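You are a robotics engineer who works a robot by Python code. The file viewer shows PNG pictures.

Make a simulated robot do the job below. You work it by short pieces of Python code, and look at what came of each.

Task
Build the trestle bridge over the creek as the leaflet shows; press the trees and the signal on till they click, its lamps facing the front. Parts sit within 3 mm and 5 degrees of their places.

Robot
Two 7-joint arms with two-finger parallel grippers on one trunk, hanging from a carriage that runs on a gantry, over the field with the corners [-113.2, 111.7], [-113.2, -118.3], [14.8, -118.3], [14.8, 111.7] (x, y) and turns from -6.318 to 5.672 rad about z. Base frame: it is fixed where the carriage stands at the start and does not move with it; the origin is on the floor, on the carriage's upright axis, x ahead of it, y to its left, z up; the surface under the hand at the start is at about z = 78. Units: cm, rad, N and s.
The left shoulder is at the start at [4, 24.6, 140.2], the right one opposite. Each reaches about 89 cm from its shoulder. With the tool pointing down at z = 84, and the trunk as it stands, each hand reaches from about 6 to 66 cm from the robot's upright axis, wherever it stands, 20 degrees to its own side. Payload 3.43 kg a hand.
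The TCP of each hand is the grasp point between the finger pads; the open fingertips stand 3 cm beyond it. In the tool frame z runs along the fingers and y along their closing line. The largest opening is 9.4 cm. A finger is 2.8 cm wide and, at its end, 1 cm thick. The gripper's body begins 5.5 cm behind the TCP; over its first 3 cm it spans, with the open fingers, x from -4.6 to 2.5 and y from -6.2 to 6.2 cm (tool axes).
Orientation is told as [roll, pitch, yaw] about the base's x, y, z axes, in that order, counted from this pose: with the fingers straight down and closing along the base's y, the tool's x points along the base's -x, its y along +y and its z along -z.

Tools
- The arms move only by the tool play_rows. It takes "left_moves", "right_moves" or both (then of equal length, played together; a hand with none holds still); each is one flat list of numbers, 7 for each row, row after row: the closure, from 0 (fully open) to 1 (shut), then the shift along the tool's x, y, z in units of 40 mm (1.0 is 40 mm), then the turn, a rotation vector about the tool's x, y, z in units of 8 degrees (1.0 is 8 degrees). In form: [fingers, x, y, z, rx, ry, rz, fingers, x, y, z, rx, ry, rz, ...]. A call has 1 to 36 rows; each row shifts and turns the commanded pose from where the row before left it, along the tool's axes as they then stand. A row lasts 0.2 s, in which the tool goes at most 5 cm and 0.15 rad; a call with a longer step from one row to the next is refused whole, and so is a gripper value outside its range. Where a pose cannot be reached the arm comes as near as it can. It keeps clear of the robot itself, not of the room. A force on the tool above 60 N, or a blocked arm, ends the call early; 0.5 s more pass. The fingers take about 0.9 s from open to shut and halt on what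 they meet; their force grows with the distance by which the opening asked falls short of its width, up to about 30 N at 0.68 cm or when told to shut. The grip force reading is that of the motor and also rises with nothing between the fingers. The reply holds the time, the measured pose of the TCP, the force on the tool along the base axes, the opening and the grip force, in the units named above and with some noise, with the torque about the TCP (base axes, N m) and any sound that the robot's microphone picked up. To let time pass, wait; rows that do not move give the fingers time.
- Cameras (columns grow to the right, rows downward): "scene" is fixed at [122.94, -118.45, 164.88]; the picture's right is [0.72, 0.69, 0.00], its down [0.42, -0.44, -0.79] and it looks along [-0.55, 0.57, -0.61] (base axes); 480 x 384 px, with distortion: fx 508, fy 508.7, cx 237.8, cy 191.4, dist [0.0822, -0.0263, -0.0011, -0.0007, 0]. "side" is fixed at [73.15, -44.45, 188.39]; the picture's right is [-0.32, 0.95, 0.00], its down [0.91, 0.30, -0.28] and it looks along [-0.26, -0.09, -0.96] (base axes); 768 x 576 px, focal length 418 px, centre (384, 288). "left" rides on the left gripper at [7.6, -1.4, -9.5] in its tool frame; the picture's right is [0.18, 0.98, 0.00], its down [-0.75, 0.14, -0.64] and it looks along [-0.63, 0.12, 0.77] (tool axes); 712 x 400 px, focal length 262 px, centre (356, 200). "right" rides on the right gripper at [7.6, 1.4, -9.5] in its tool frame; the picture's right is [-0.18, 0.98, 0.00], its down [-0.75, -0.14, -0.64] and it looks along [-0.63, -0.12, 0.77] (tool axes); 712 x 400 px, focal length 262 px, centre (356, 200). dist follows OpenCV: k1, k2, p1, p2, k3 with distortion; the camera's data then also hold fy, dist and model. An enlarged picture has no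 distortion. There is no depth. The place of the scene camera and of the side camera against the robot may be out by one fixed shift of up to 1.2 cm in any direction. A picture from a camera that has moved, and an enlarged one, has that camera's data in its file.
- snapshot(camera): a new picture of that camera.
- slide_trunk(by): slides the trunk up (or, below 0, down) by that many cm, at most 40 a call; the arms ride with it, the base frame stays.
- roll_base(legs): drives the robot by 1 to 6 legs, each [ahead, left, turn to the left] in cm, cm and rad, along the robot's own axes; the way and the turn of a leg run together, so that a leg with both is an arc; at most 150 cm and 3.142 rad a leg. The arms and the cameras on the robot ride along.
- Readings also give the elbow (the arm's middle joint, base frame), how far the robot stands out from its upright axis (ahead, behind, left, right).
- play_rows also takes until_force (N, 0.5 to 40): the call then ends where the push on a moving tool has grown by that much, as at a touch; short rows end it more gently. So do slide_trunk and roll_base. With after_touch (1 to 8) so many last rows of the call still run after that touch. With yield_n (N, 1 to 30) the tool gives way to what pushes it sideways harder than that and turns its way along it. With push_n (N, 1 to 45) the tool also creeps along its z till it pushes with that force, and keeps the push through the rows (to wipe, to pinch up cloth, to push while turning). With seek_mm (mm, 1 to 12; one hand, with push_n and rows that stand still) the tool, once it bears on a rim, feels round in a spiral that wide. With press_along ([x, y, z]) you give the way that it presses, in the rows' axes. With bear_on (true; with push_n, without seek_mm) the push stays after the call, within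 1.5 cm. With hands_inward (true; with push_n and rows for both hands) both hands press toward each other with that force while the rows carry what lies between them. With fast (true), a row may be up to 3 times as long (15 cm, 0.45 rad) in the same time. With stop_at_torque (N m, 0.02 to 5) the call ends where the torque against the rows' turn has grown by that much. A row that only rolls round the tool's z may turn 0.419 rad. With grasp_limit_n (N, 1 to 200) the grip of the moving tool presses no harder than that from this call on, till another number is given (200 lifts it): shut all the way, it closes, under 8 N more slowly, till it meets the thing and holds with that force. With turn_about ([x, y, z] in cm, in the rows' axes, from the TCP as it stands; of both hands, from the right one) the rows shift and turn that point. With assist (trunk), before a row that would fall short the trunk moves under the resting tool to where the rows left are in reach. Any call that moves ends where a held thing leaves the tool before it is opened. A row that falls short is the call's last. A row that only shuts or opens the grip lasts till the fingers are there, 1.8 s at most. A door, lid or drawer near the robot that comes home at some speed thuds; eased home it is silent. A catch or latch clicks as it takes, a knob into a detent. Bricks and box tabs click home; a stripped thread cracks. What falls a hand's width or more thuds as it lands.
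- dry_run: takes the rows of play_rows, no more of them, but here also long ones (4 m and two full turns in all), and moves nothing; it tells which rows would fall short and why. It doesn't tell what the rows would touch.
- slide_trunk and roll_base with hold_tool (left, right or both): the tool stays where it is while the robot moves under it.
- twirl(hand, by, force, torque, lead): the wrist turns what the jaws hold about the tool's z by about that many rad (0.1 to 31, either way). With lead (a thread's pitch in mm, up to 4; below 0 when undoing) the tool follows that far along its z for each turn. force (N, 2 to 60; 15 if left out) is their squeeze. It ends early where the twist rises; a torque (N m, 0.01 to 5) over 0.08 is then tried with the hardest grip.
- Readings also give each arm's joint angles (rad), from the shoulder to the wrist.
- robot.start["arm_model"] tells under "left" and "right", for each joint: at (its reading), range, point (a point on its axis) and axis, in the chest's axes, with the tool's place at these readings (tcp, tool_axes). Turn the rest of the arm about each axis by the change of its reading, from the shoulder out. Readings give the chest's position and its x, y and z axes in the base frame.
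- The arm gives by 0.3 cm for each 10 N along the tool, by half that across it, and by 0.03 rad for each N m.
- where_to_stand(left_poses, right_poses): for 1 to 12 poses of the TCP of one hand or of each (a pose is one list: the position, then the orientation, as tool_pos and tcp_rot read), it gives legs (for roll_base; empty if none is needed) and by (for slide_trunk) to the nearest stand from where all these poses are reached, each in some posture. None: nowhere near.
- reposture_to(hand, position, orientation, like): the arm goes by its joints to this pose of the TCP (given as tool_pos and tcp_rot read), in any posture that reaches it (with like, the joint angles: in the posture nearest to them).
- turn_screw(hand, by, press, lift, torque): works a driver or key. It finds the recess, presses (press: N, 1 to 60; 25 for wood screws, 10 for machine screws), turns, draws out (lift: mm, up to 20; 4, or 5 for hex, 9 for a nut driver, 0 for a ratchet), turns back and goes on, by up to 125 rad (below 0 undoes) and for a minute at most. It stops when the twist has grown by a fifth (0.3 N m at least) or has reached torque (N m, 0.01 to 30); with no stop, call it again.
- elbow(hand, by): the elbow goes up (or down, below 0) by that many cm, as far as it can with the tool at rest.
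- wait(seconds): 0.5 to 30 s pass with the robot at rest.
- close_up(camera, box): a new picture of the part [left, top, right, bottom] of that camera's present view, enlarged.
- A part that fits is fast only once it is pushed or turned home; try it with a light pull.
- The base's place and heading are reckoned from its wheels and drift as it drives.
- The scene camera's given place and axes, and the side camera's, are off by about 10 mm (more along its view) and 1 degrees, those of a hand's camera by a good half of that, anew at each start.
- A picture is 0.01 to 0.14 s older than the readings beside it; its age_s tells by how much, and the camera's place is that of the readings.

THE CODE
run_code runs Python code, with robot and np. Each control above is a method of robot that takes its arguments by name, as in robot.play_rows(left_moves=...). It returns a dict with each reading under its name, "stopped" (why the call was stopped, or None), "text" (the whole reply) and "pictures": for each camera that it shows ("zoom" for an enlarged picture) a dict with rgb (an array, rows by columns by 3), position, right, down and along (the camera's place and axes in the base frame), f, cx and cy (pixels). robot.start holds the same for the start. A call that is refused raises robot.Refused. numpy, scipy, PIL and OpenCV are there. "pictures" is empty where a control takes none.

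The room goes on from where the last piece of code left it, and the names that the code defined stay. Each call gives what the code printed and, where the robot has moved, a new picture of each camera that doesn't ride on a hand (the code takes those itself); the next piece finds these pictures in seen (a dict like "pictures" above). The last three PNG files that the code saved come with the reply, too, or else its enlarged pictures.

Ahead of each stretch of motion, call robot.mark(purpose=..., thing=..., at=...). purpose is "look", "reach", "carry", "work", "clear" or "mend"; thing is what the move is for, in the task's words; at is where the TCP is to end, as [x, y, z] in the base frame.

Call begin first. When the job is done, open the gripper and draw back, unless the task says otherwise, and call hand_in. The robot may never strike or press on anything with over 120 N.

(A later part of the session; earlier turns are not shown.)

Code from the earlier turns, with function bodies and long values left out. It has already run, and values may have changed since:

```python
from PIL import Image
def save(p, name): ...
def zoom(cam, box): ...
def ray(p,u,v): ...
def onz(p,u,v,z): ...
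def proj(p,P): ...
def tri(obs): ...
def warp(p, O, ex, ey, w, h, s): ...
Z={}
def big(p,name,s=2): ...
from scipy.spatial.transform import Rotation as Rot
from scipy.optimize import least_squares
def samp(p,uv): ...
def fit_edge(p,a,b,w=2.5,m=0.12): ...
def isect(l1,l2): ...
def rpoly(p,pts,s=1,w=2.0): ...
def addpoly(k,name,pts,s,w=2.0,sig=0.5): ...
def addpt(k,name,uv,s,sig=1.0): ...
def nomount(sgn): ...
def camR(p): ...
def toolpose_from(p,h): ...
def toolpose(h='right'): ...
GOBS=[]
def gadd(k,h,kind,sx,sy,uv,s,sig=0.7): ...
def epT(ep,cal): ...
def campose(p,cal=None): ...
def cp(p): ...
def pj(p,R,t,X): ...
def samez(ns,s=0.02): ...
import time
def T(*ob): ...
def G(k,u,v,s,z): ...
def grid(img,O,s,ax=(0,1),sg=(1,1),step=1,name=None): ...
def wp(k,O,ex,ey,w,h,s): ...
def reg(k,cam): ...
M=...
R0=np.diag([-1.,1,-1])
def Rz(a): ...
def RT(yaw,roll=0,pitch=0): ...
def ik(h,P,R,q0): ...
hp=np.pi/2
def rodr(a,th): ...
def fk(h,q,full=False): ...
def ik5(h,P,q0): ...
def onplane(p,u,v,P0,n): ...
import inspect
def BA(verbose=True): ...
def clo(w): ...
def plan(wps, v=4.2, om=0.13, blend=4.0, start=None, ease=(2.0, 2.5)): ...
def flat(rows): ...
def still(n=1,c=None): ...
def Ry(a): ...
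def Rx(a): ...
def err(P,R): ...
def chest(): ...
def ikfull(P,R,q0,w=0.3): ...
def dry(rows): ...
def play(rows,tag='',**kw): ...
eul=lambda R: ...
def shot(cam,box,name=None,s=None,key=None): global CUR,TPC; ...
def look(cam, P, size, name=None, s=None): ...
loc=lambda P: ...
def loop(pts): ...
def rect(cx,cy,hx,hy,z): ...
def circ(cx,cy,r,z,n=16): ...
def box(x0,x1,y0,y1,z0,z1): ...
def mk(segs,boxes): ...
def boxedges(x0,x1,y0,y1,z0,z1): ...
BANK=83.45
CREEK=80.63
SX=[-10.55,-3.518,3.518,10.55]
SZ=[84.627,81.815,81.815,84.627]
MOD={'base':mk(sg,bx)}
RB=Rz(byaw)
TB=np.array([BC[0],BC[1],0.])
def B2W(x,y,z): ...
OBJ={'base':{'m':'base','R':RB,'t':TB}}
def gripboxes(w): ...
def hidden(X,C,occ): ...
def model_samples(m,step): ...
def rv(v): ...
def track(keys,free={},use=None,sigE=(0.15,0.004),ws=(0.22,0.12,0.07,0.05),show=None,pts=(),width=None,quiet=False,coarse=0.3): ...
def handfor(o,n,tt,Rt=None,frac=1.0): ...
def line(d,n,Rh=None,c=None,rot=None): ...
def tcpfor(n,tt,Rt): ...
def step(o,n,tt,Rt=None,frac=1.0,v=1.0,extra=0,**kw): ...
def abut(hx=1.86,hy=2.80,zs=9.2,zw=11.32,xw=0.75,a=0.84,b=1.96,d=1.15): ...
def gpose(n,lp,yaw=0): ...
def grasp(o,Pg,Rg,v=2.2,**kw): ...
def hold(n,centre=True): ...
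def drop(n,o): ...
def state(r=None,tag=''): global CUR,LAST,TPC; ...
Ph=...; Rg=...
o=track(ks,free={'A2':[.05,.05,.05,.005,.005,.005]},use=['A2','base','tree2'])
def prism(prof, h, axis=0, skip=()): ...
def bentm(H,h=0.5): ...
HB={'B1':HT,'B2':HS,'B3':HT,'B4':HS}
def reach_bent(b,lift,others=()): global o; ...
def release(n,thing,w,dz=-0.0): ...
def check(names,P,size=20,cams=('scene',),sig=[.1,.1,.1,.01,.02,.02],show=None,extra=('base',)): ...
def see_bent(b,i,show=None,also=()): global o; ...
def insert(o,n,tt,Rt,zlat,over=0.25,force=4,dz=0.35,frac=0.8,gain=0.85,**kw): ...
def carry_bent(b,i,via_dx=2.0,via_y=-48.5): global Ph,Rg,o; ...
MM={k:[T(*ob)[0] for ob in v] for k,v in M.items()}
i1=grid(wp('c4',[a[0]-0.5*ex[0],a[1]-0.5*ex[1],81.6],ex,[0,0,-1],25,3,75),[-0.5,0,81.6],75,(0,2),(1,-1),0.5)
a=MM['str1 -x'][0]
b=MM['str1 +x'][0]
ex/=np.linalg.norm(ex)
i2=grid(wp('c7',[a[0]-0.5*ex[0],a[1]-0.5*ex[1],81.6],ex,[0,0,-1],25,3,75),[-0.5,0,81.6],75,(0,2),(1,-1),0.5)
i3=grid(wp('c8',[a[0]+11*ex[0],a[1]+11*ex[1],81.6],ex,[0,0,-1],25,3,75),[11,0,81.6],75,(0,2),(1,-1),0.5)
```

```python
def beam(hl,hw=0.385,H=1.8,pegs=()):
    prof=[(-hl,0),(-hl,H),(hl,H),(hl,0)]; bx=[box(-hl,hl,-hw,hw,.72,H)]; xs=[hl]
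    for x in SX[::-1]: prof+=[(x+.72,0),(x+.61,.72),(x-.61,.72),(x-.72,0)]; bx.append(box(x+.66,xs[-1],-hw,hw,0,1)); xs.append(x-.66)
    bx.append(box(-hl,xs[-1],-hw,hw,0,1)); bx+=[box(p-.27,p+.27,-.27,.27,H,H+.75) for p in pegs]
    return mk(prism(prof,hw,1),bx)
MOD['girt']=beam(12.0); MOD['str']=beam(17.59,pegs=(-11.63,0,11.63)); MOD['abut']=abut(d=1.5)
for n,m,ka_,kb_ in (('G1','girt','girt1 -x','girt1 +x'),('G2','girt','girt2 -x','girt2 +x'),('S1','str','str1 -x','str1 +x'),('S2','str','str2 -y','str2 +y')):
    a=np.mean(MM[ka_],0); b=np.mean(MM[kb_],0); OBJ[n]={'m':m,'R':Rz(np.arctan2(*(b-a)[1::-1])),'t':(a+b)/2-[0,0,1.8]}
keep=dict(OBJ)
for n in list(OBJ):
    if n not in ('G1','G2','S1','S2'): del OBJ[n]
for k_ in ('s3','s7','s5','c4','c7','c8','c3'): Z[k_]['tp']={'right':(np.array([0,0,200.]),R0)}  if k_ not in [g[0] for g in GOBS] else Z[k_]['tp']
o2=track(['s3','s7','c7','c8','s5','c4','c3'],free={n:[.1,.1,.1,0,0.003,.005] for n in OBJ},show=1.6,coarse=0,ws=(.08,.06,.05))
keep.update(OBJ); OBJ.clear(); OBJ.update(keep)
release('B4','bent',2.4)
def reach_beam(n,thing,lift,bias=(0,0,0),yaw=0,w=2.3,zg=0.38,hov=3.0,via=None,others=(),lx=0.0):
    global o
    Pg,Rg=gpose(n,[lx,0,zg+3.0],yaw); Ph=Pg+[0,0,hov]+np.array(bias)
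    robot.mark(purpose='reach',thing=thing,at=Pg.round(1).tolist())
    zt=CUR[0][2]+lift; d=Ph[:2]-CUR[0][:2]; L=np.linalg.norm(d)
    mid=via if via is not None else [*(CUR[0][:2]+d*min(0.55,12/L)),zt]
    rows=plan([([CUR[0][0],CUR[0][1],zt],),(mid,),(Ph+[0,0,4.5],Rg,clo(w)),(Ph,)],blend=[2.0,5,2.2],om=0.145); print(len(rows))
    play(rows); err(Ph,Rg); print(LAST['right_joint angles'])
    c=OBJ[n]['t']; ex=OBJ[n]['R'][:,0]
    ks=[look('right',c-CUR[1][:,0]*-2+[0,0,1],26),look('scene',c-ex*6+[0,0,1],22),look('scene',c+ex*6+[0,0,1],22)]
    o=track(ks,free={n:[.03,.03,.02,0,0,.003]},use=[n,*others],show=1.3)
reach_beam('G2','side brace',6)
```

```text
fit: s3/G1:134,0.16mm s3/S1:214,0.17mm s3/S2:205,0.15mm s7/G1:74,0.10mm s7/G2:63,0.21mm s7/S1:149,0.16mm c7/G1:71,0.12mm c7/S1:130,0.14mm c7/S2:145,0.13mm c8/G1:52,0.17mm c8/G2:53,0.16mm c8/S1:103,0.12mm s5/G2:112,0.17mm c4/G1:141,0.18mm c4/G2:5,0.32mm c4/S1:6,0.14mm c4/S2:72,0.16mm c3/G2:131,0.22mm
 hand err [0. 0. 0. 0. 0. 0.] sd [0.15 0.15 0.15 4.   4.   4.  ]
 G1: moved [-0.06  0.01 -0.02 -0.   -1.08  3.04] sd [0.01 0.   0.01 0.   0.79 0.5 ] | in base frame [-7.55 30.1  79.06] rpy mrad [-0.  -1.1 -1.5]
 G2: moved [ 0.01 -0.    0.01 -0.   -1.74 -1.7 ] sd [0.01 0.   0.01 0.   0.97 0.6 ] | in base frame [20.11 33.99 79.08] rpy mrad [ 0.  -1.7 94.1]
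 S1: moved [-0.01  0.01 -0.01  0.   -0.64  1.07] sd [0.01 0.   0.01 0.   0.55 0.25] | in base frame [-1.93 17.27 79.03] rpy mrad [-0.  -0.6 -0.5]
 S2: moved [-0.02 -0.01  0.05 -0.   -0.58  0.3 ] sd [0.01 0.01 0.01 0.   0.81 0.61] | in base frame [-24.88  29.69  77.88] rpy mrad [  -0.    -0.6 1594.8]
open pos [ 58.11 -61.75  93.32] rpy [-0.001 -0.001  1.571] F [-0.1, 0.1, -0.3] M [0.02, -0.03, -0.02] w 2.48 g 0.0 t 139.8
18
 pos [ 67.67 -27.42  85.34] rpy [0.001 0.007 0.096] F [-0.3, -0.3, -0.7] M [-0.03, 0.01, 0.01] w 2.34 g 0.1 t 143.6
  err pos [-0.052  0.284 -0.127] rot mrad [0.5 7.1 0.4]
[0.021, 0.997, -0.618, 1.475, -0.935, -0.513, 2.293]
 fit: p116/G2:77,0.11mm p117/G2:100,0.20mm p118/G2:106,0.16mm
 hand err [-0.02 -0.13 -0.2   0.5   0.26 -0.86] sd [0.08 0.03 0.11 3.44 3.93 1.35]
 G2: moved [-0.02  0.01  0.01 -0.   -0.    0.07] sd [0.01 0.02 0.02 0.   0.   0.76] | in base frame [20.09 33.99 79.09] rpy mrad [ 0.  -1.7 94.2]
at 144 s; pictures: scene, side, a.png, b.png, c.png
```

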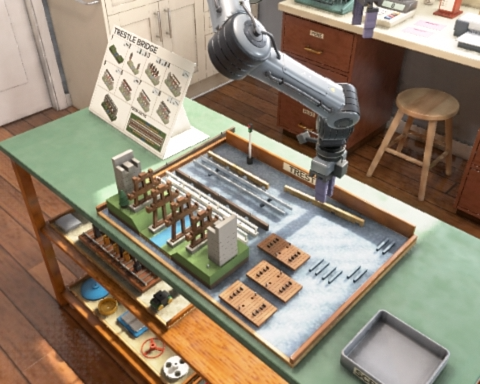

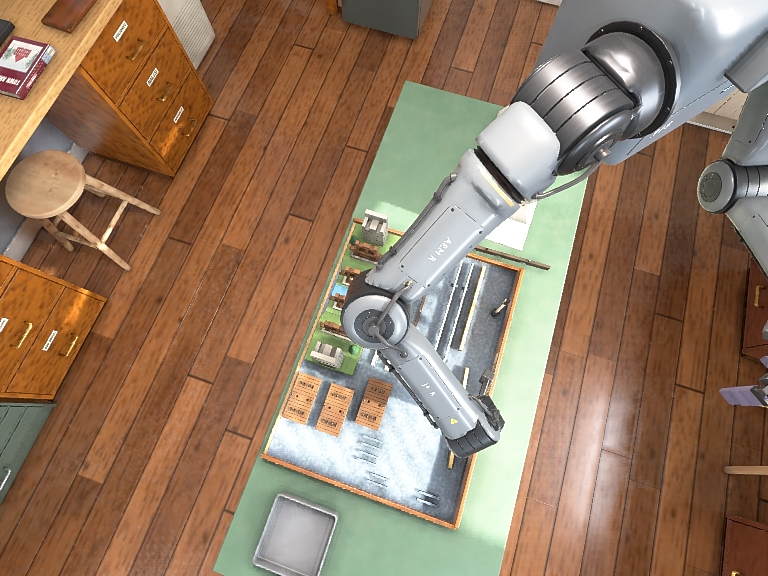

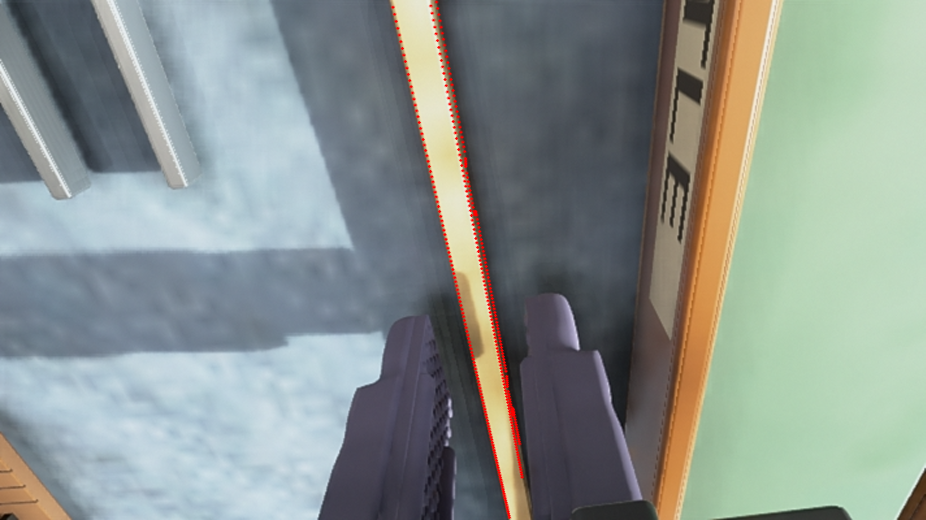

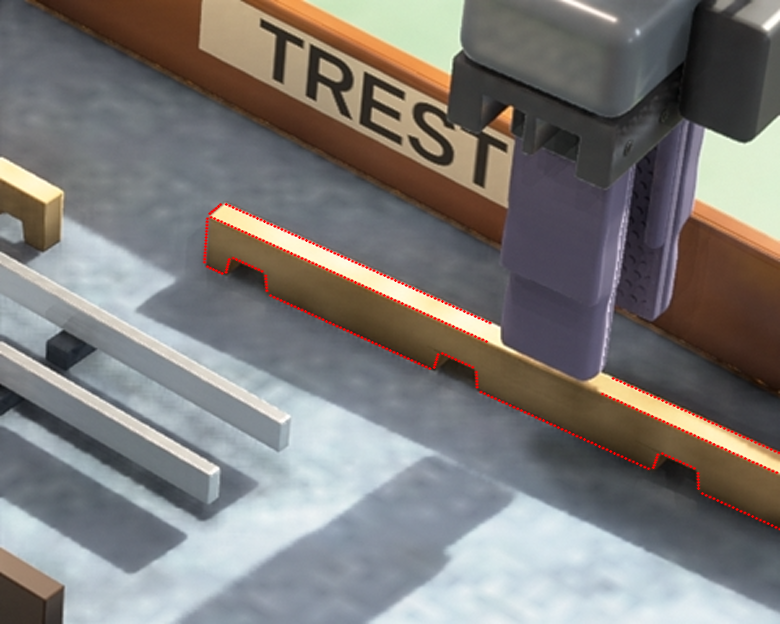

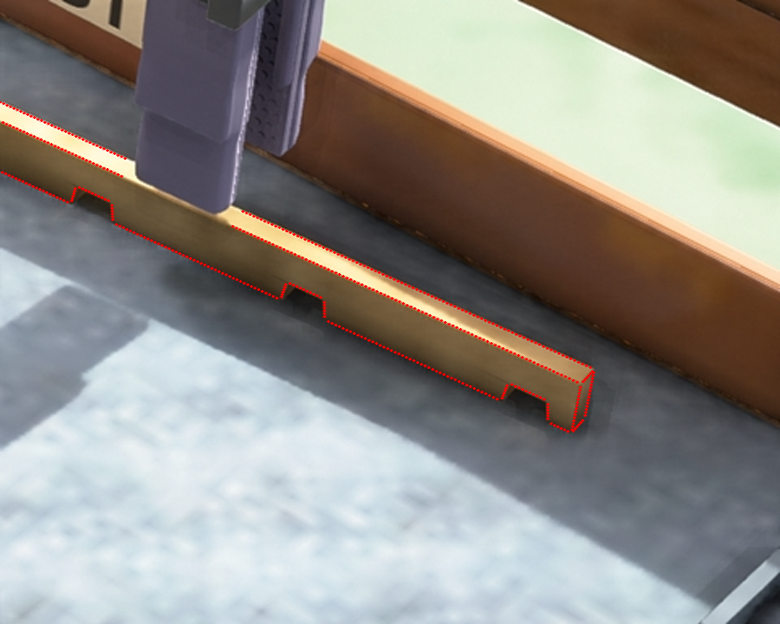

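```python
def bridge_objs(): return [n for n in OBJ if n=='base' or (abs(OBJ[n]['t'][1]-TB[1])<6 and abs(OBJ[n]['t'][0]-TB[0])<19 and not OBJ[n].get('held') and n[:4]!='tree')]
def pick_beam(n,wexp,yaw=0,zg=0.38,lx=0.0,**kw):
    global o
    Pg,Rg=gpose(n,[lx,0,zg+3.0],yaw); grasp(o,Pg,Rg,v=1.8,**kw); c=OBJ[n]['t'].copy(); ex=OBJ[n]['R'][:,0]; hold(n)
    ks=[look('right',CUR[0]+CUR[1]@[2.5,0,2],20),look('scene',c-ex*7+[0,0,1],22),look('scene',c+ex*7+[0,0,1],22)]
    o=track(ks,free={n:[.12,.02,.12,.01,.005,.004]},use=[n],show=1.0); print(OBJ[n]['t'],np.round(Rot.from_matrix(R0@OBJ[n]['R']).as_rotvec()*1e3,1))
    return abs(LAST['right_grip_width']-wexp)<0.2
def see_beam(n,y,z,show=None,also=(),sig=[.08,.02,.05,.005,.004,.002],half=7,use=None):
    global o
    ks=[look('right',B2W(-2.5,y*0.6,z),24),look('scene',B2W(-half,y,z),22),look('scene',B2W(half,y,z),22)]
    fr={n:sig}; fr.update({m:[.05,.05,.02,.002,.008,.004] for m in also})
    o=track(ks,free=fr,use=use or bridge_objs()+[n],show=show,coarse=0.25)
    t,R=o[n]; L=12 if OBJ[n]['m']=='girt' else 17
    print('  ends',[np.round((t+R@[s*L,0,0]-TB)@RB,2) for s in (-1,1)])
ZG=87.42
if pick_beam('G2',0.75):
    Ph,Rg=tcpfor('G2',B2W(0,3.94+0.2,89.6),RB)
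    robot.mark(purpose='carry',thing='side brace',at=(Ph-[0,0.2,2.2]).round(1).tolist())
    rows=plan([(CUR[0]+[0,-1,10],),(Ph+[0,4,2.5],Rg),(Ph+[0,0,1.6],),(Ph,)],blend=[4,2,0.8]); print(len(rows))
    play(rows); err(Ph,Rg); print(LAST['right_joint angles'])
    see_beam('G2',3.94,89,1.6,['B1','B2','B3','B4'])
```

```text
grip pos [ 67.66 -27.71  82.74] rpy [-0.    -0.004  0.096] F [0.0, -0.1, 1.1] M [-0.01, 0.0, 0.03] w 0.71 g 25.0 t 146.0
in hand [-0.035  0.     3.654]
 fit: p119/G2:31,0.05mm p120/G2:88,0.16mm p121/G2:95,0.17mm
 hand err [-0.03 -0.02 -0.   -1.53 -2.02 -3.86] sd [0.09 0.1  0.1  3.75 3.26 2.79]
 G2: moved [ 0.05  0.    0.04 -6.67 -2.28 -1.42] sd [0.08 0.01 0.08 5.6  3.38 2.39] | in base frame [20.12 33.97 79.13] rpy mrad [-8.4 -5.9 88.9]
[-0.089  0.002  3.611] [-6.7  0.  -1.9]
14
 pos [ 47.72 -57.6   93.15] rpy [0.007 0.006 0.006] F [-0.8, -0.1, -0.7] M [-0.01, -0.01, 0.04] w 0.71 g 24.6 t 149.2
  err pos [ 0.142  0.002 -0.063] rot mrad [-0.1  5.6  3. ]
[-0.862, 1.6, -1.073, 1.991, 0.393, -0.363, 2.325]
 fit: p122/base:73,0.08mm p122/B1:149,0.15mm p122/B3:59,0.19mm p122/G2:37,0.16mm p123/base:46,0.13mm p123/A1:68,0.17mm p123/B1:149,0.22mm p123/B2:171,0.20mm p123/B3:124,0.22mm p123/B4:49,0.14mm p123/G2:80,0.11mm p124/base:76,0.06mm p124/A2:87,0.15mm p124/B1:98,0.22mm p124/B2:9,0.10mm p124/B3:176,0.20mm p124/B4:159,0.21mm p124/G2:90,0.11mm
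 hand err [-0.08 -0.1  -0.13 -2.61 -8.06 -1.42] sd [0.02 0.01 0.02 1.6  1.39 1.13]
 G2: moved [-0.07 -0.01  0.03  5.8   6.76 -0.74] sd [0.02 0.01 0.02 3.67 1.97 1.26] | in base frame [ 0.01  4.02 89.44] rpy mrad [3.  4.3 0.9]
 B1: moved [ 0.    0.04 -0.    0.93 -2.69 -0.79] sd [0.01 0.02 0.01 1.32 1.38 1.64] | in base frame [-3.47  0.   80.64] rpy mrad [-4.9 -9.2 -1.7]
 B2: moved [  0.07   0.03  -0.    -1.18 -14.3    0.64] sd [0.02 0.02 0.02 1.52 2.63 2.37] | in base frame [-10.56   0.01  83.44] rpy mrad [ -5.2 -13.4   6.7]
 B3: moved [ 0.01  0.01 -0.03 -1.65 -5.11  0.41] sd [0.01 0.01 0.01 1.32 1.44 1.8 ] | in base frame [ 3.57 -0.05 80.62] rpy mrad [-5.7 -9.1  1.5]
 B4: moved [  0.06   0.02   0.    -1.46 -14.28   0.08] sd [0.02 0.02 0.02 1.63 2.14 2.31] | in base frame [10.54  0.02 83.42] rpy mrad [ -4.4 -13.6   4. ]
  ends [array([-11.99,   4.01,  89.49]), array([12.  ,  4.03, 89.39])]
at 149 s; pictures: scene, side, a.png, b.png, c.png
```

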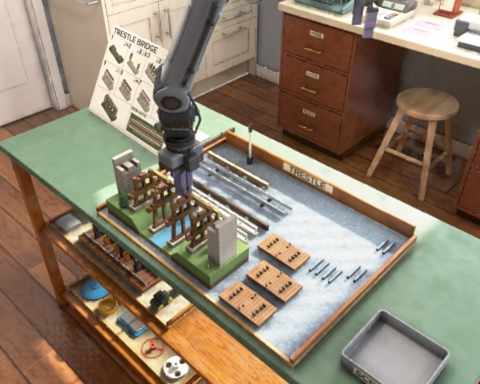

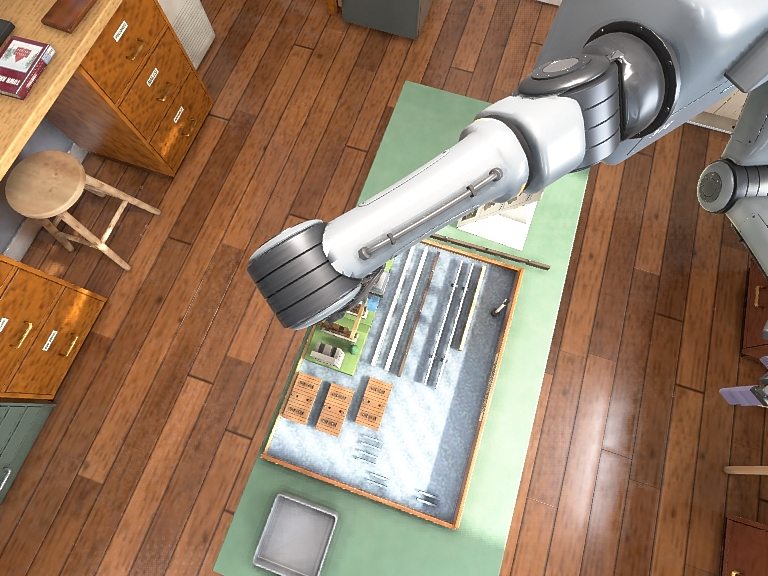

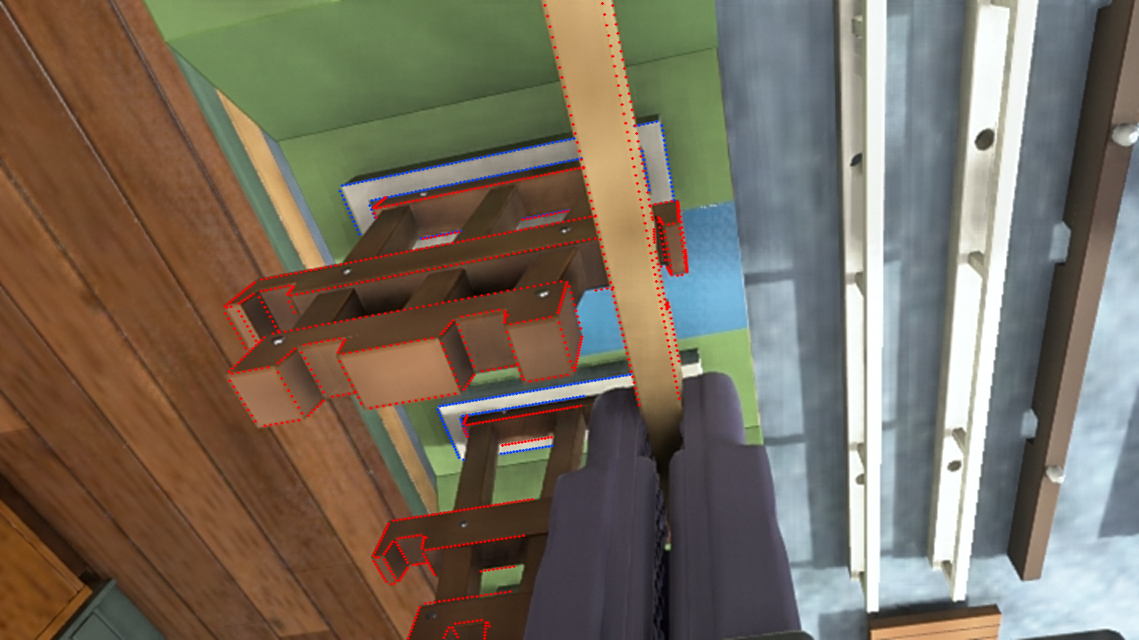

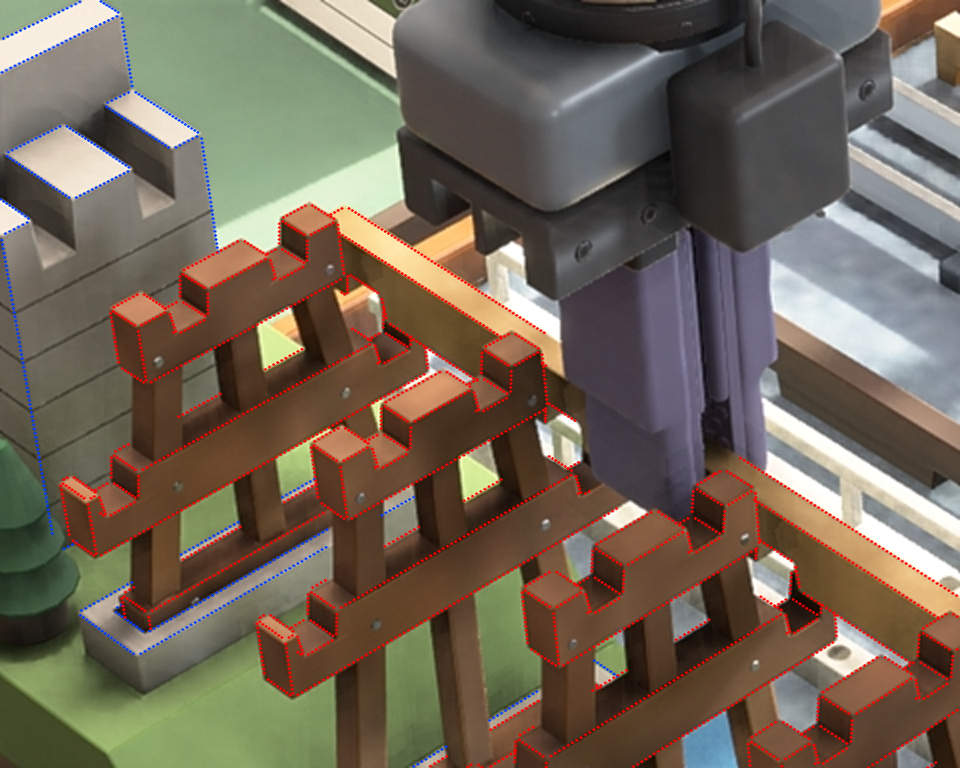

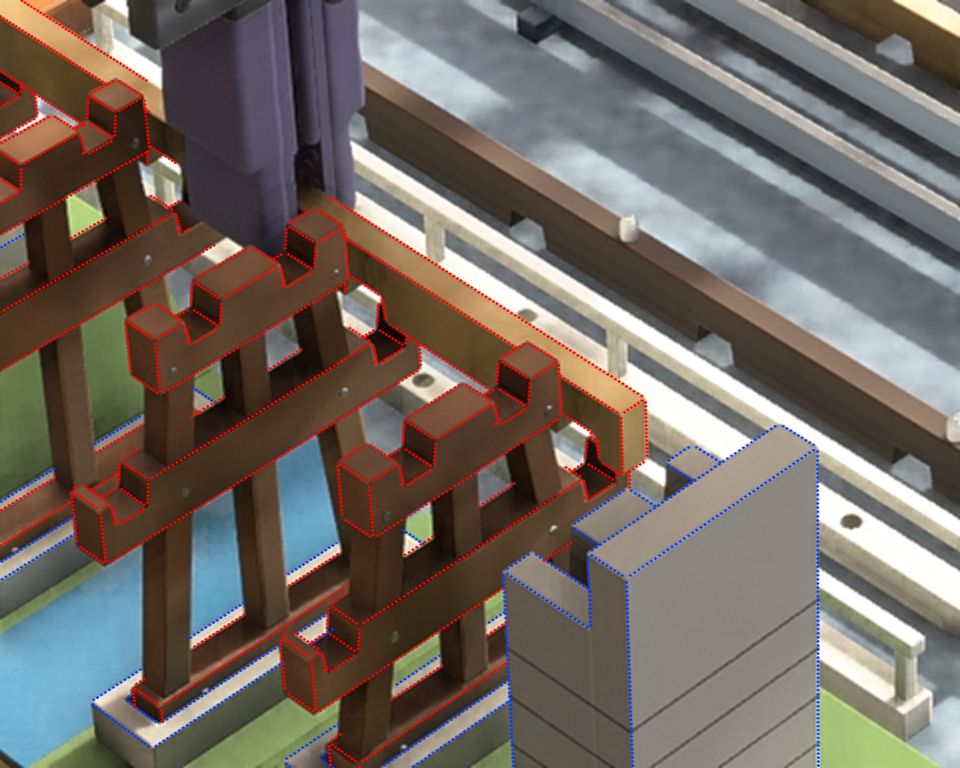

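```python
import re
def chunks(p,Rc,tc,m,R,t,occ,ww):
    Xl,Dl,I=model_samples(m,0.12); X=Xl@R.T+t; dep=(X-tc)@Rc[:,2]; uv=pj(p,Rc,tc,X); H,W=p['rgb'].shape[:2]
    ok=(dep>2)&(uv[:,0]>4)&(uv[:,0]<W-4)&(uv[:,1]>4)&(uv[:,1]<H-4)
    if ok.sum()<3: return None
    ok[ok]=~hidden(X[ok],tc,occ)
    if ok.sum()<3: return None
    Xl,Dl,I,X,uv,dep=Xl[ok],Dl[ok],I[ok],X[ok],uv[ok],dep[ok]
    tg=pj(p,Rc,tc,X+0.01*Dl@R.T)-uv; tg/=np.linalg.norm(tg,axis=1)[:,None]+1e-12; nr=np.c_[-tg[:,1],tg[:,0]]; sc=p['f']/dep
    wp_=max(1.5,ww*np.median(sc)); o=np.arange(-wp_-.75,wp_+.76,0.25); Im=samp(p,uv[:,None]+o[None,:,None]*nr[:,None]); Gd=Im[:,4:]-Im[:,:-4]; oo=o[2:-2]
    ids,inv=np.unique(I,return_inverse=True); cnt=np.bincount(inv)
    def av(A):
        out=np.zeros((len(ids),)+A.shape[1:]); np.add.at(out,inv,A); return out/cnt.reshape(-1,*[1]*(A.ndim-1))
    Gc=np.linalg.norm(av(Gd),axis=-1); pk=np.zeros_like(Gc); pk[:,1:-1]=np.where((Gc[:,1:-1]>=Gc[:,:-2])&(Gc[:,1:-1]>=Gc[:,2:]),Gc[:,1:-1],0)
    j=(pk*np.exp(-0.5*(oo/wp_)**2)).argmax(1); r_=np.arange(len(j)); g0=pk[r_,j]; good=g0>3.5; n2=av(nr); s2=av(sc); tgt=av(uv)+oo[j][:,None]*n2
    sg_=np.hypot(0.35,0.02*s2)/np.sqrt(np.clip(g0/15,0.15,1)*cnt/5); si=ids//1000; a,b=m['segs'][si,0],m['segs'][si,1]; f=((av(Xl)-a)*(b-a)).sum(1)/((b-a)**2).sum(1)
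    return si[good],f[good],n2[good],tgt[good],sg_[good]
def dimfit(fn,th0,objs,pics,psig=[.1,.1,.1,.001,.001,.005],its=(0.1,0.07,0.05),tsig=0.1):
    # objs: name->(variant,R,t); pics: (key,[names],opening); hand pictures get a free pose error
    names=list(th0); on=list(objs); hk=[k for k,_,_ in pics if Z[k]['cam']=='right']; nt=len(names)
    sig=np.r_[[tsig]*nt,np.tile(psig,len(on)),np.tile([.15,.15,.15,.004,.004,.004],len(hk))]; x=np.zeros(len(sig)); base={k:campose(Z[k]) for k,_,_ in pics}
    vs=set(v[0] for v in objs.values()); S0={v:fn(v,**th0)['segs'] for v in vs}; dS={v:np.array([fn(v,**{**th0,a:th0[a]+1e-3})['segs']-S0[v] for a in names])/1e-3 for v in vs}
    def op(n,x): d=x[nt+6*on.index(n):][:6]; v,R,t=objs[n]; return R@rv(d[3:]),t+R@d[:3]
    def cam(k,x):
        R,t=base[k]; t0,Rh=Z[k]['tp']['right']
        if k not in hk: return R,t,Rh,t0
        e=x[nt+6*len(on)+6*hk.index(k):][:6]; Q=rv(e[3:]); return Q@R,t0+e[:3]+Q@(t-t0),Q@Rh,t0+e[:3]
    for k in hk:
        if k in EINIT: x[nt+6*len(on)+6*hk.index(k):][:6]=EINIT[k]
    for ww in its:
        ms={v:fn(v,**{a:th0[a]+x[i] for i,a in enumerate(names)}) for v in vs}; obs=[]
        for k,ns,w in pics:
            Rc,tc,Rh,th=cam(k,x); occ=[(Rh,th,gripboxes(w),0.)]+[(*op(n,x),ms[objs[n][0]]['boxes'],0.02) for n in ns]
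            for n in ns:
                c=chunks(Z[k],Rc,tc,ms[objs[n][0]],*op(n,x),occ,ww)
                if c: obs.append((k,n,*c))
        def res(y):
            x=y*sig; S={v:S0[v]+np.tensordot(x[:nt],dS[v],1) for v in vs}; out=[]; cs={k:cam(k,x)[:2] for k,_,_ in pics}; ps={n:op(n,x) for n in on}
            for k,n,si,f,nr,tgt,sg_ in obs:
                s=S[objs[n][0]][si]; R,t=ps[n]; out.append(((pj(Z[k],*cs[k],(s[:,0]+f[:,None]*(s[:,1]-s[:,0]))@R.T+t)-tgt)*nr).sum(1)/sg_)
            out=np.concatenate(out); return np.r_[np.sign(out)*np.sqrt(np.log1p((out/1.5)**2))*1.5,y*1.5]
        r=least_squares(res,x/sig,max_nfev=10); x=r.x*sig; print('cost/n',r.cost/len(r.fun))
    th={a:round(float(th0[a]+x[i]),3) for i,a in enumerate(names)}; print(th); print({n:np.round(op(n,x)[1],2) for n in on}); return th
def bent2(v,H=11.95,h=0.5,cw=2.81,ch=1.57,a=1.95,a2=1.84,b=0.87,b2=0.97,nd=.72,bt=3.7,bh=1.62,bw=4.8,c=4.5,c2=4.38,d=3.38,d2=3.5,bd=.72,sw=3.73,sh=1.57):
    H=H-(2.812 if v=='S' else 0); sym=lambda p:p+[(-u,z) for u,z in p[::-1]]
    cap=sym([(-cw,H-ch),(-cw,H),(-a,H),(-a2,H-nd),(-b2,H-nd),(-b,H)]); zt=H-bt
    bm=sym([(-bw,zt-bh),(-bw,zt),(-c,zt),(-c2,zt-bd),(-d2,zt-bd),(-d,zt)]); sill=sym([(-sw,0),(-sw,sh)])
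    bx=[box(-h,h,-cw,cw,H-ch,H-nd),box(-h,h,-b,b,H-1,H),box(-h,h,-bw,bw,zt-bh,zt-bd),box(-h,h,-d,d,zt-1,zt),box(-h,h,-sw,sw,0,sh),box(-.42,.42,-.35,.35,0,H-1)]
    for s in (1,-1):
        bx+=[box(-h,h,*sorted((s*a,s*cw)),H-1,H),box(-h,h,*sorted((s*c,s*bw)),zt-1,zt)]
        for i in range(5):
            z0,z1=1.5+(H-3)*i/5,1.5+(H-3)*(i+1)/5; y=3.1-(3.1-2.25)*(i+.5)/5; bx.append(box(-.42,.42,s*y-.42,s*y+.42,z0,z1))
    return mk(prism(cap,h)+prism(bm,h)+prism(sill,h),bx)
th0={k:v.default for k,v in inspect.signature(bent2).parameters.items() if k!='v'}
EINIT={'p71':[.05,-.05,-.13,.0069,-.002,.0008],'p87':[.02,-.08,-.19,.0042,-.0052,0],'p98':[.12,.02,-.07,.0022,-.0046,0],'p108':[.03,-.03,-.08,.002,-.0048,.001]}
objs={'B1':('T',RB,B2W(32.66,15.83,79.09)),'B2':('S',RB,B2W(36.28,15.83,79.09)),'B3':('T',RB,B2W(40.1,20.04,79.12)),'B4':('S',RB,B2W(40.1,32.29,79.13))}
t0=time.time(); thB=dimfit(bent2,th0,objs,[('p69',list(objs),5),('p70',list(objs),5),('p71',['B1','B2','B3'],2.5),('p87',['B2','B3'],2.5),('p98',['B3'],2.5),('p108',['B4'],2.5)]); print(time.time()-t0)
MOD['bentT']=bent2('T',**thB); MOD['bentS']=bent2('S',**thB)
for n,i,y in (('B2',0,-.02),('B1',1,-.04),('B3',2,-.06),('B4',3,0)): OBJ[n]={'m':OBJ[n]['m'],'R':RB.copy(),'t':B2W(SX[i],y,SZ[i]-1.18)}
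fr={'G2':[.08,.02,.05,.005,.004,.002]}; fr.update({m:[.05,.05,.02,.001,.003,.004] for m in ('B1','B2','B3','B4')})
o=track(['p122','p123','p124'],free=fr,use=bridge_objs()+['G2'],coarse=0.25,show=0.8)
```

```text
cost/n 0.3597485727966317
cost/n 0.24240759099617754
cost/n 0.195760529297886
{'H': 12.044, 'h': 0.501, 'cw': 2.792, 'ch': 1.624, 'a': 1.965, 'a2': 1.842, 'b': 0.842, 'b2': 0.976, 'nd': 0.725, 'bt': 3.804, 'bh': 1.622, 'bw': 4.811, 'c': 4.475, 'c2': 4.34, 'd': 3.35, 'd2': 3.491, 'bd': 0.718, 'sw': 3.782, 'sh': 1.566}
{'B1': array([ 80.29, -45.85,  79.06]), 'B2': array([ 83.92, -45.85,  79.07]), 'B3': array([ 87.73, -41.63,  79.08]), 'B4': array([ 87.72, -29.38,  79.09])}
7.787830591201782
 fit: p122/base:72,0.07mm p122/B1:156,0.12mm p122/B3:63,0.11mm p122/G2:37,0.15mm p123/base:46,0.13mm p123/A1:68,0.17mm p123/B1:146,0.11mm p123/B2:169,0.12mm p123/B3:120,0.12mm p123/B4:49,0.10mm p123/G2:77,0.10mm p124/base:79,0.06mm p124/A2:87,0.15mm p124/B1:90,0.09mm p124/B2:9,0.08mm p124/B3:172,0.13mm p124/B4:161,0.11mm p124/G2:89,0.11mm
 hand err [-0.02 -0.16 -0.06  1.61 -0.84  0.25] sd [0.02 0.01 0.02 1.39 1.28 1.11]
 G2: moved [-0.01 -0.   -0.01  1.71 -4.32  0.43] sd [0.02 0.01 0.02 3.65 1.98 1.28] | in base frame [ 0.03  3.98 89.5 ] rpy mrad [9.  7.2 3. ]
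 B1: moved [ 0.02  0.05 -0.01 -0.05 -2.03 -2.86] sd [0.01 0.01 0.01 0.83 1.21 1.51] | in base frame [-3.5   0.01 80.62] rpy mrad [-0.  -2.  -2.9]
 B2: moved [-0.02  0.01  0.01  0.21 -0.47  1.76] sd [0.02 0.02 0.02 0.91 1.98 2.19] | in base frame [-10.57  -0.01  83.45] rpy mrad [ 0.2 -0.5  1.8]
 B3: moved [ 0.02  0.01 -0.    0.01 -0.17 -0.45] sd [0.01 0.01 0.01 0.85 1.26 1.71] | in base frame [ 3.54 -0.05 80.63] rpy mrad [ 0.  -0.2 -0.5]
 B4: moved [-0.02 -0.02  0.    0.09 -1.79  1.35] sd [0.02 0.02 0.02 0.93 1.74 2.16] | in base frame [10.53 -0.02 83.45] rpy mrad [ 0.1 -1.8  1.4]
at 149 s; pictures: a.png, b.png, c.png
```

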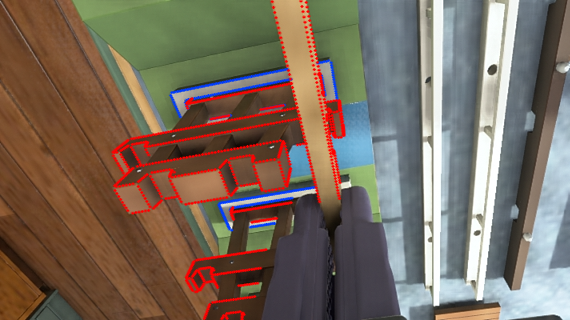

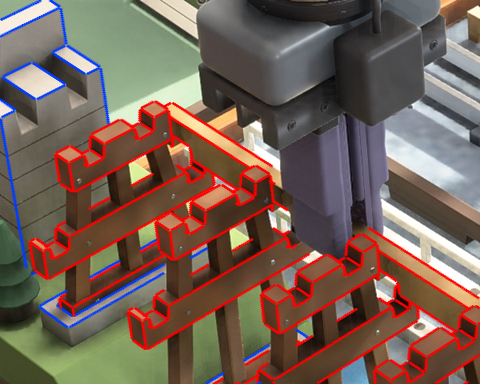

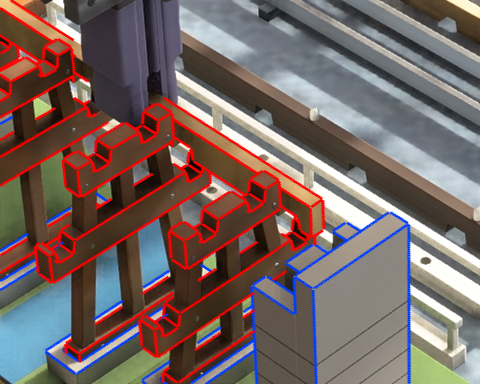

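```python
import inspect
robot.mark(purpose='carry',thing='side brace',at=[47.7,-57.7,91.1])
r=insert(o,'G2',B2W(0,3.90,87.43),RB,89.2,force=3.5)
see_beam('G2',3.9,89,show=1.2)
```

```text
aim [0.   3.91]
insert pos [ 47.56 -57.74  91.04] rpy [-0.002 -0.002  0.003] F [-1.0, -0.2, 0.9] M [-0.03, -0.06, -0.03] w 0.71 g 24.6 t 151.3 | stopped in row 7 (right hand): the force on the tool changed by as much as was asked; the commanded pose now l
 fit: p125/base:68,0.09mm p125/B1:159,0.14mm p125/B3:49,0.17mm p125/G2:35,0.17mm p126/base:46,0.13mm p126/A1:68,0.15mm p126/B1:131,0.18mm p126/B2:161,0.13mm p126/B3:106,0.28mm p126/B4:48,0.21mm p126/G2:51,0.09mm p127/base:82,0.06mm p127/A2:88,0.18mm p127/B1:80,0.16mm p127/B2:4,0.21mm p127/B3:156,0.26mm p127/B4:148,0.25mm p127/G2:56,0.13mm
 hand err [ 0.05 -0.05  0.    1.79  2.14 -0.05] sd [0.01 0.01 0.01 1.23 0.74 1.01]
 G2: moved [-0.05  0.01  0.    0.5  -4.53  1.63] sd [0.03 0.01 0.02 3.93 1.97 1.34] | in base frame [-0.1   3.93 87.46] rpy mrad [ 0.9 -2.2  1.2]
  ends [array([-12.1 ,   3.91,  87.43]), array([11.9 ,  3.94, 87.48])]
at 151 s; pictures: scene, side, a.png, b.png, c.png
```

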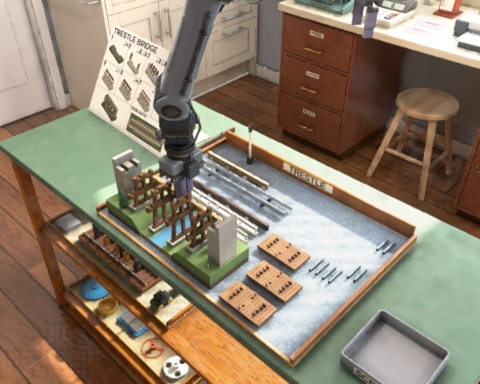

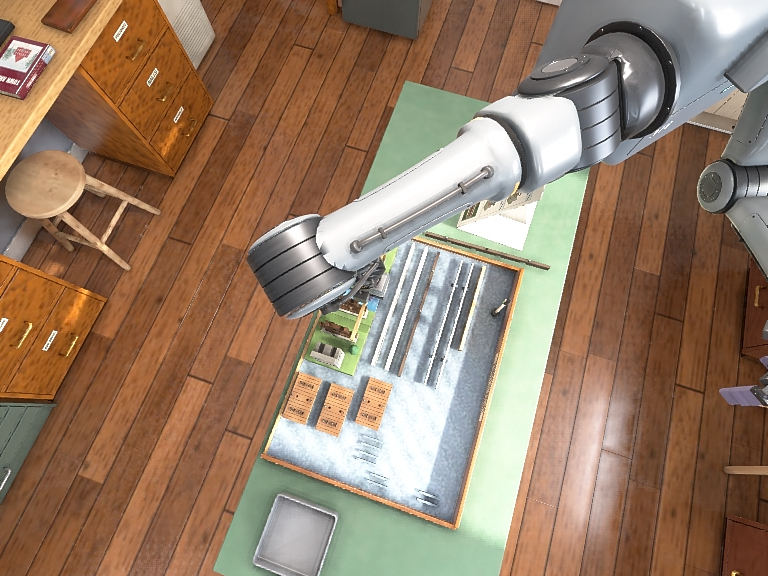

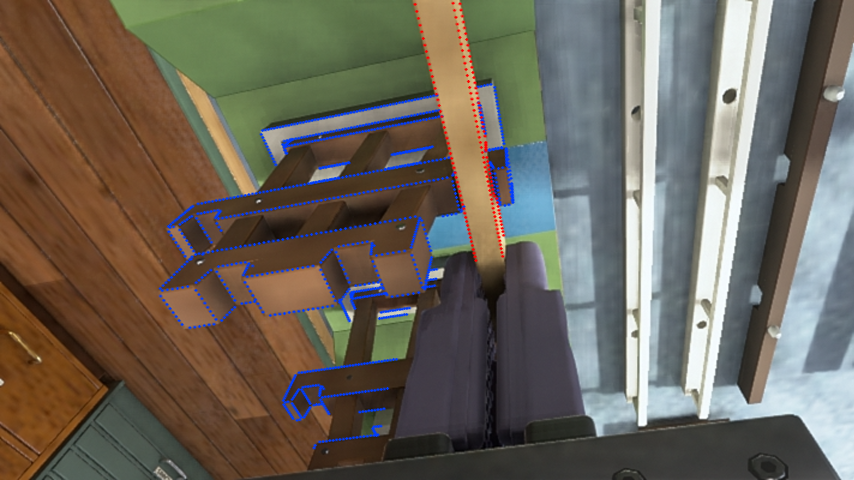

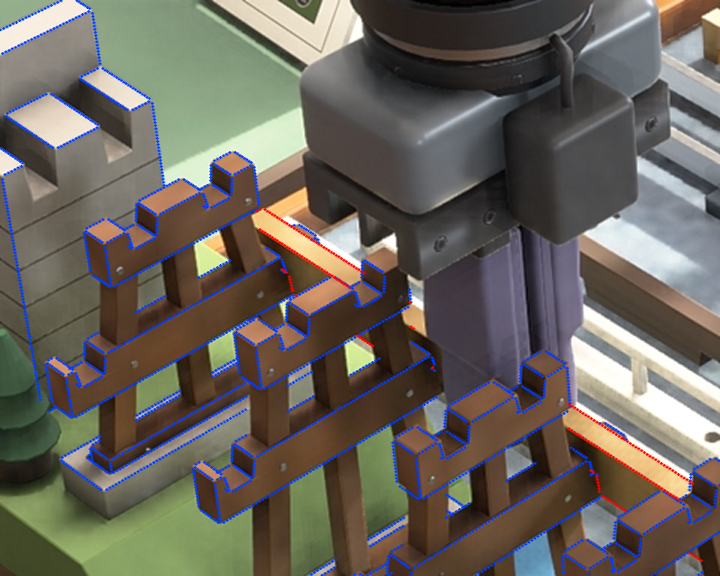

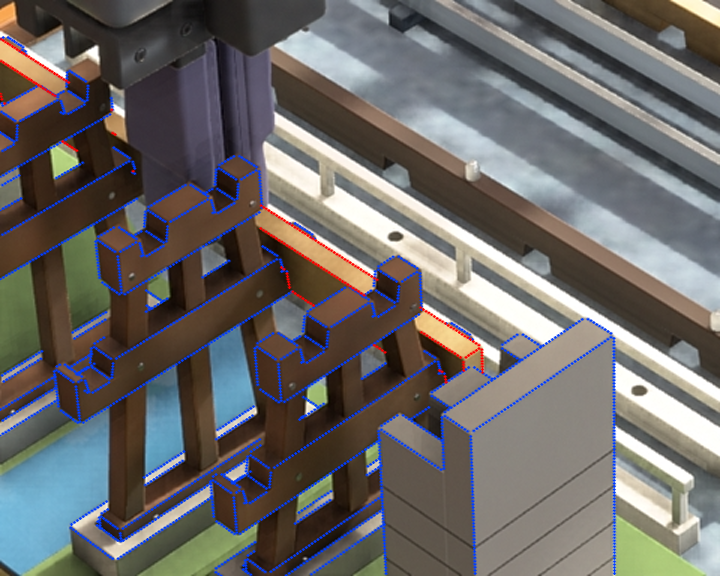

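```python
release('G2','side brace',2.3)
reach_beam('G1','side brace',5.0,bias=(0,-0.4,0))
print(o['hand'][0], gpose('G1',[0,0,3.38])[0])
k=look('scene',[39.8,-28,90],22,'d.png')
```

```text
open pos [ 47.56 -57.74  91.04] rpy [-0.002 -0.002  0.003] F [-0.4, 0.4, -0.6] M [0.01, 0.0, 0.0] w 2.31 g 0.0 t 151.8
11
 pos [ 40.25 -31.8   85.44] rpy [ 0.001 -0.001  0.004] F [-0.3, 0.2, 0.9] M [0.0, -0.01, -0.02] w 2.31 g 0.0 t 154.4
  err pos [0.175 0.23  0.001] rot mrad [ 0.9 -1.3  4.5]
[-0.396, 0.967, -0.881, 2.0, -0.332, -0.967, 2.36]
 fit: p128/G1:60,0.12mm p129/G1:115,0.23mm p130/G1:119,0.21mm
 hand err [-0.03 -0.1  -0.12 -4.51 -0.33 -1.47] sd [0.1  0.03 0.12 3.57 3.96 1.48]
 G1: moved [-0.    0.    0.   -0.   -0.    0.49] sd [0.02 0.02 0.01 0.   0.   0.65] | in base frame [-7.55 30.1  79.06] rpy mrad [-0.  -1.1 -1. ]
[ 40.222 -31.899  85.317] [ 40.072 -31.624  82.442]
at 154 s; pictures: scene, side, b.png, c.png, d.png
```

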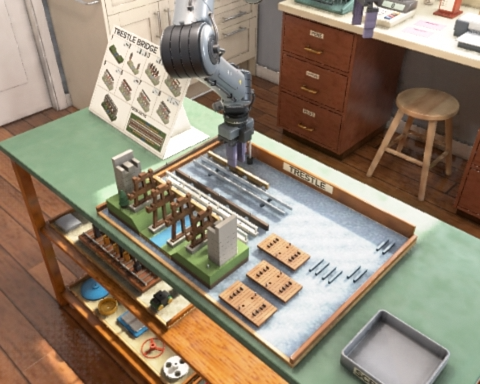

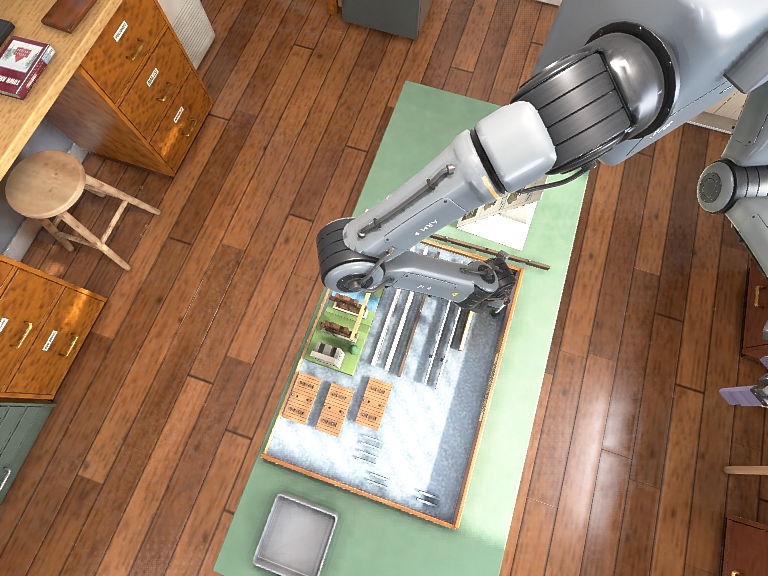

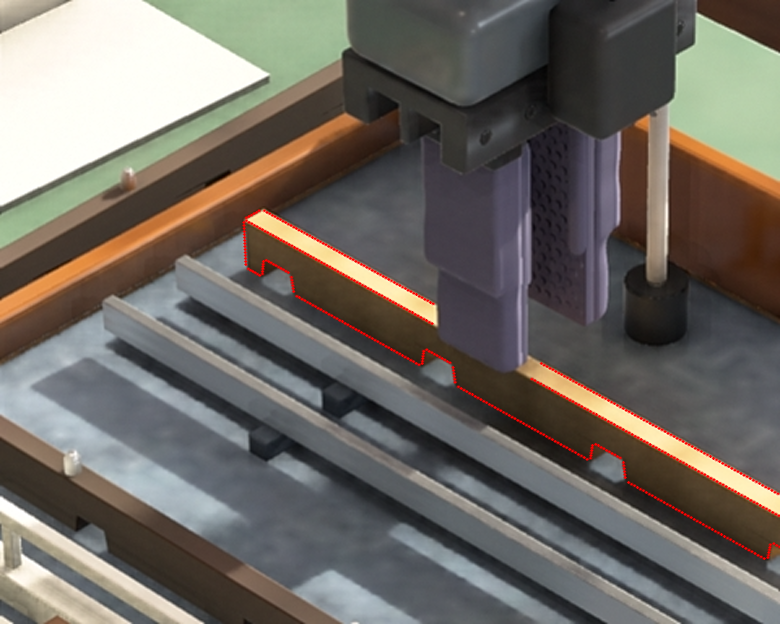

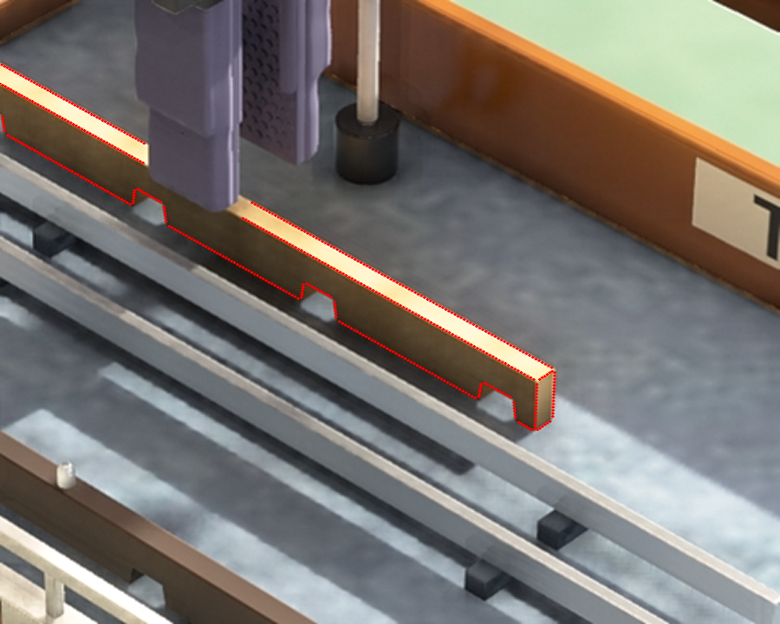

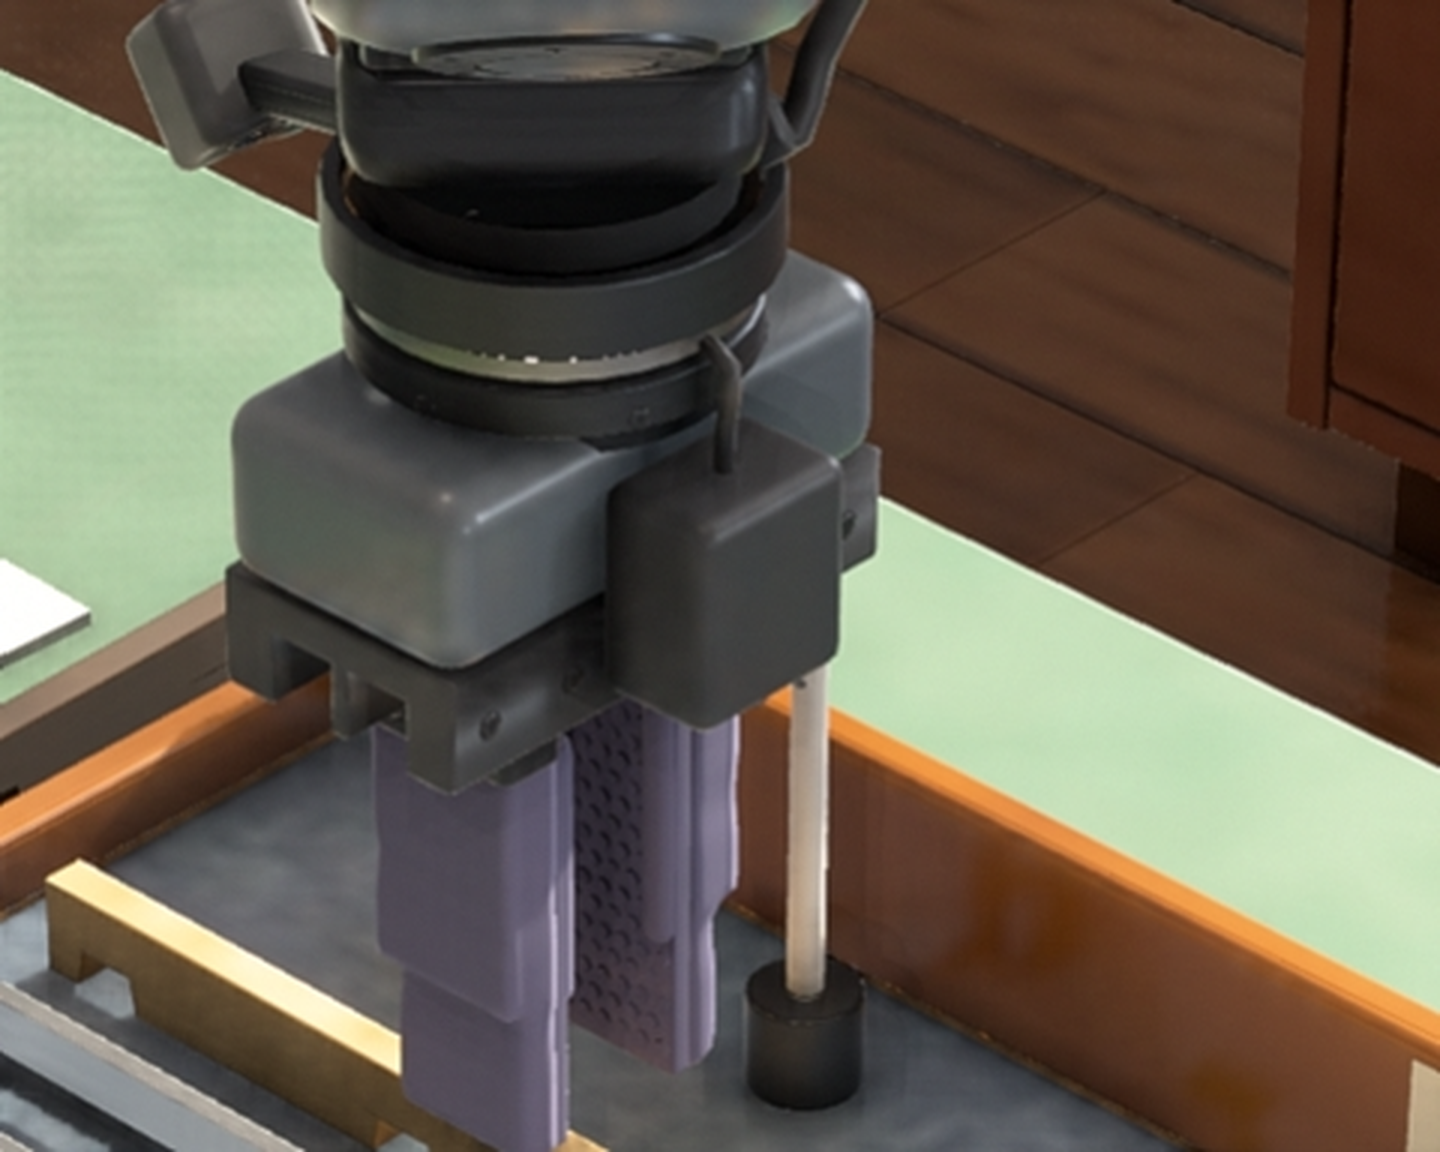

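```python
k=look('side',[39.8,-27,90],18,'d.png')
print(wp)
```

```text
<function wp at 0x7f8bb7827d80>
at 154 s; pictures: d.png
```

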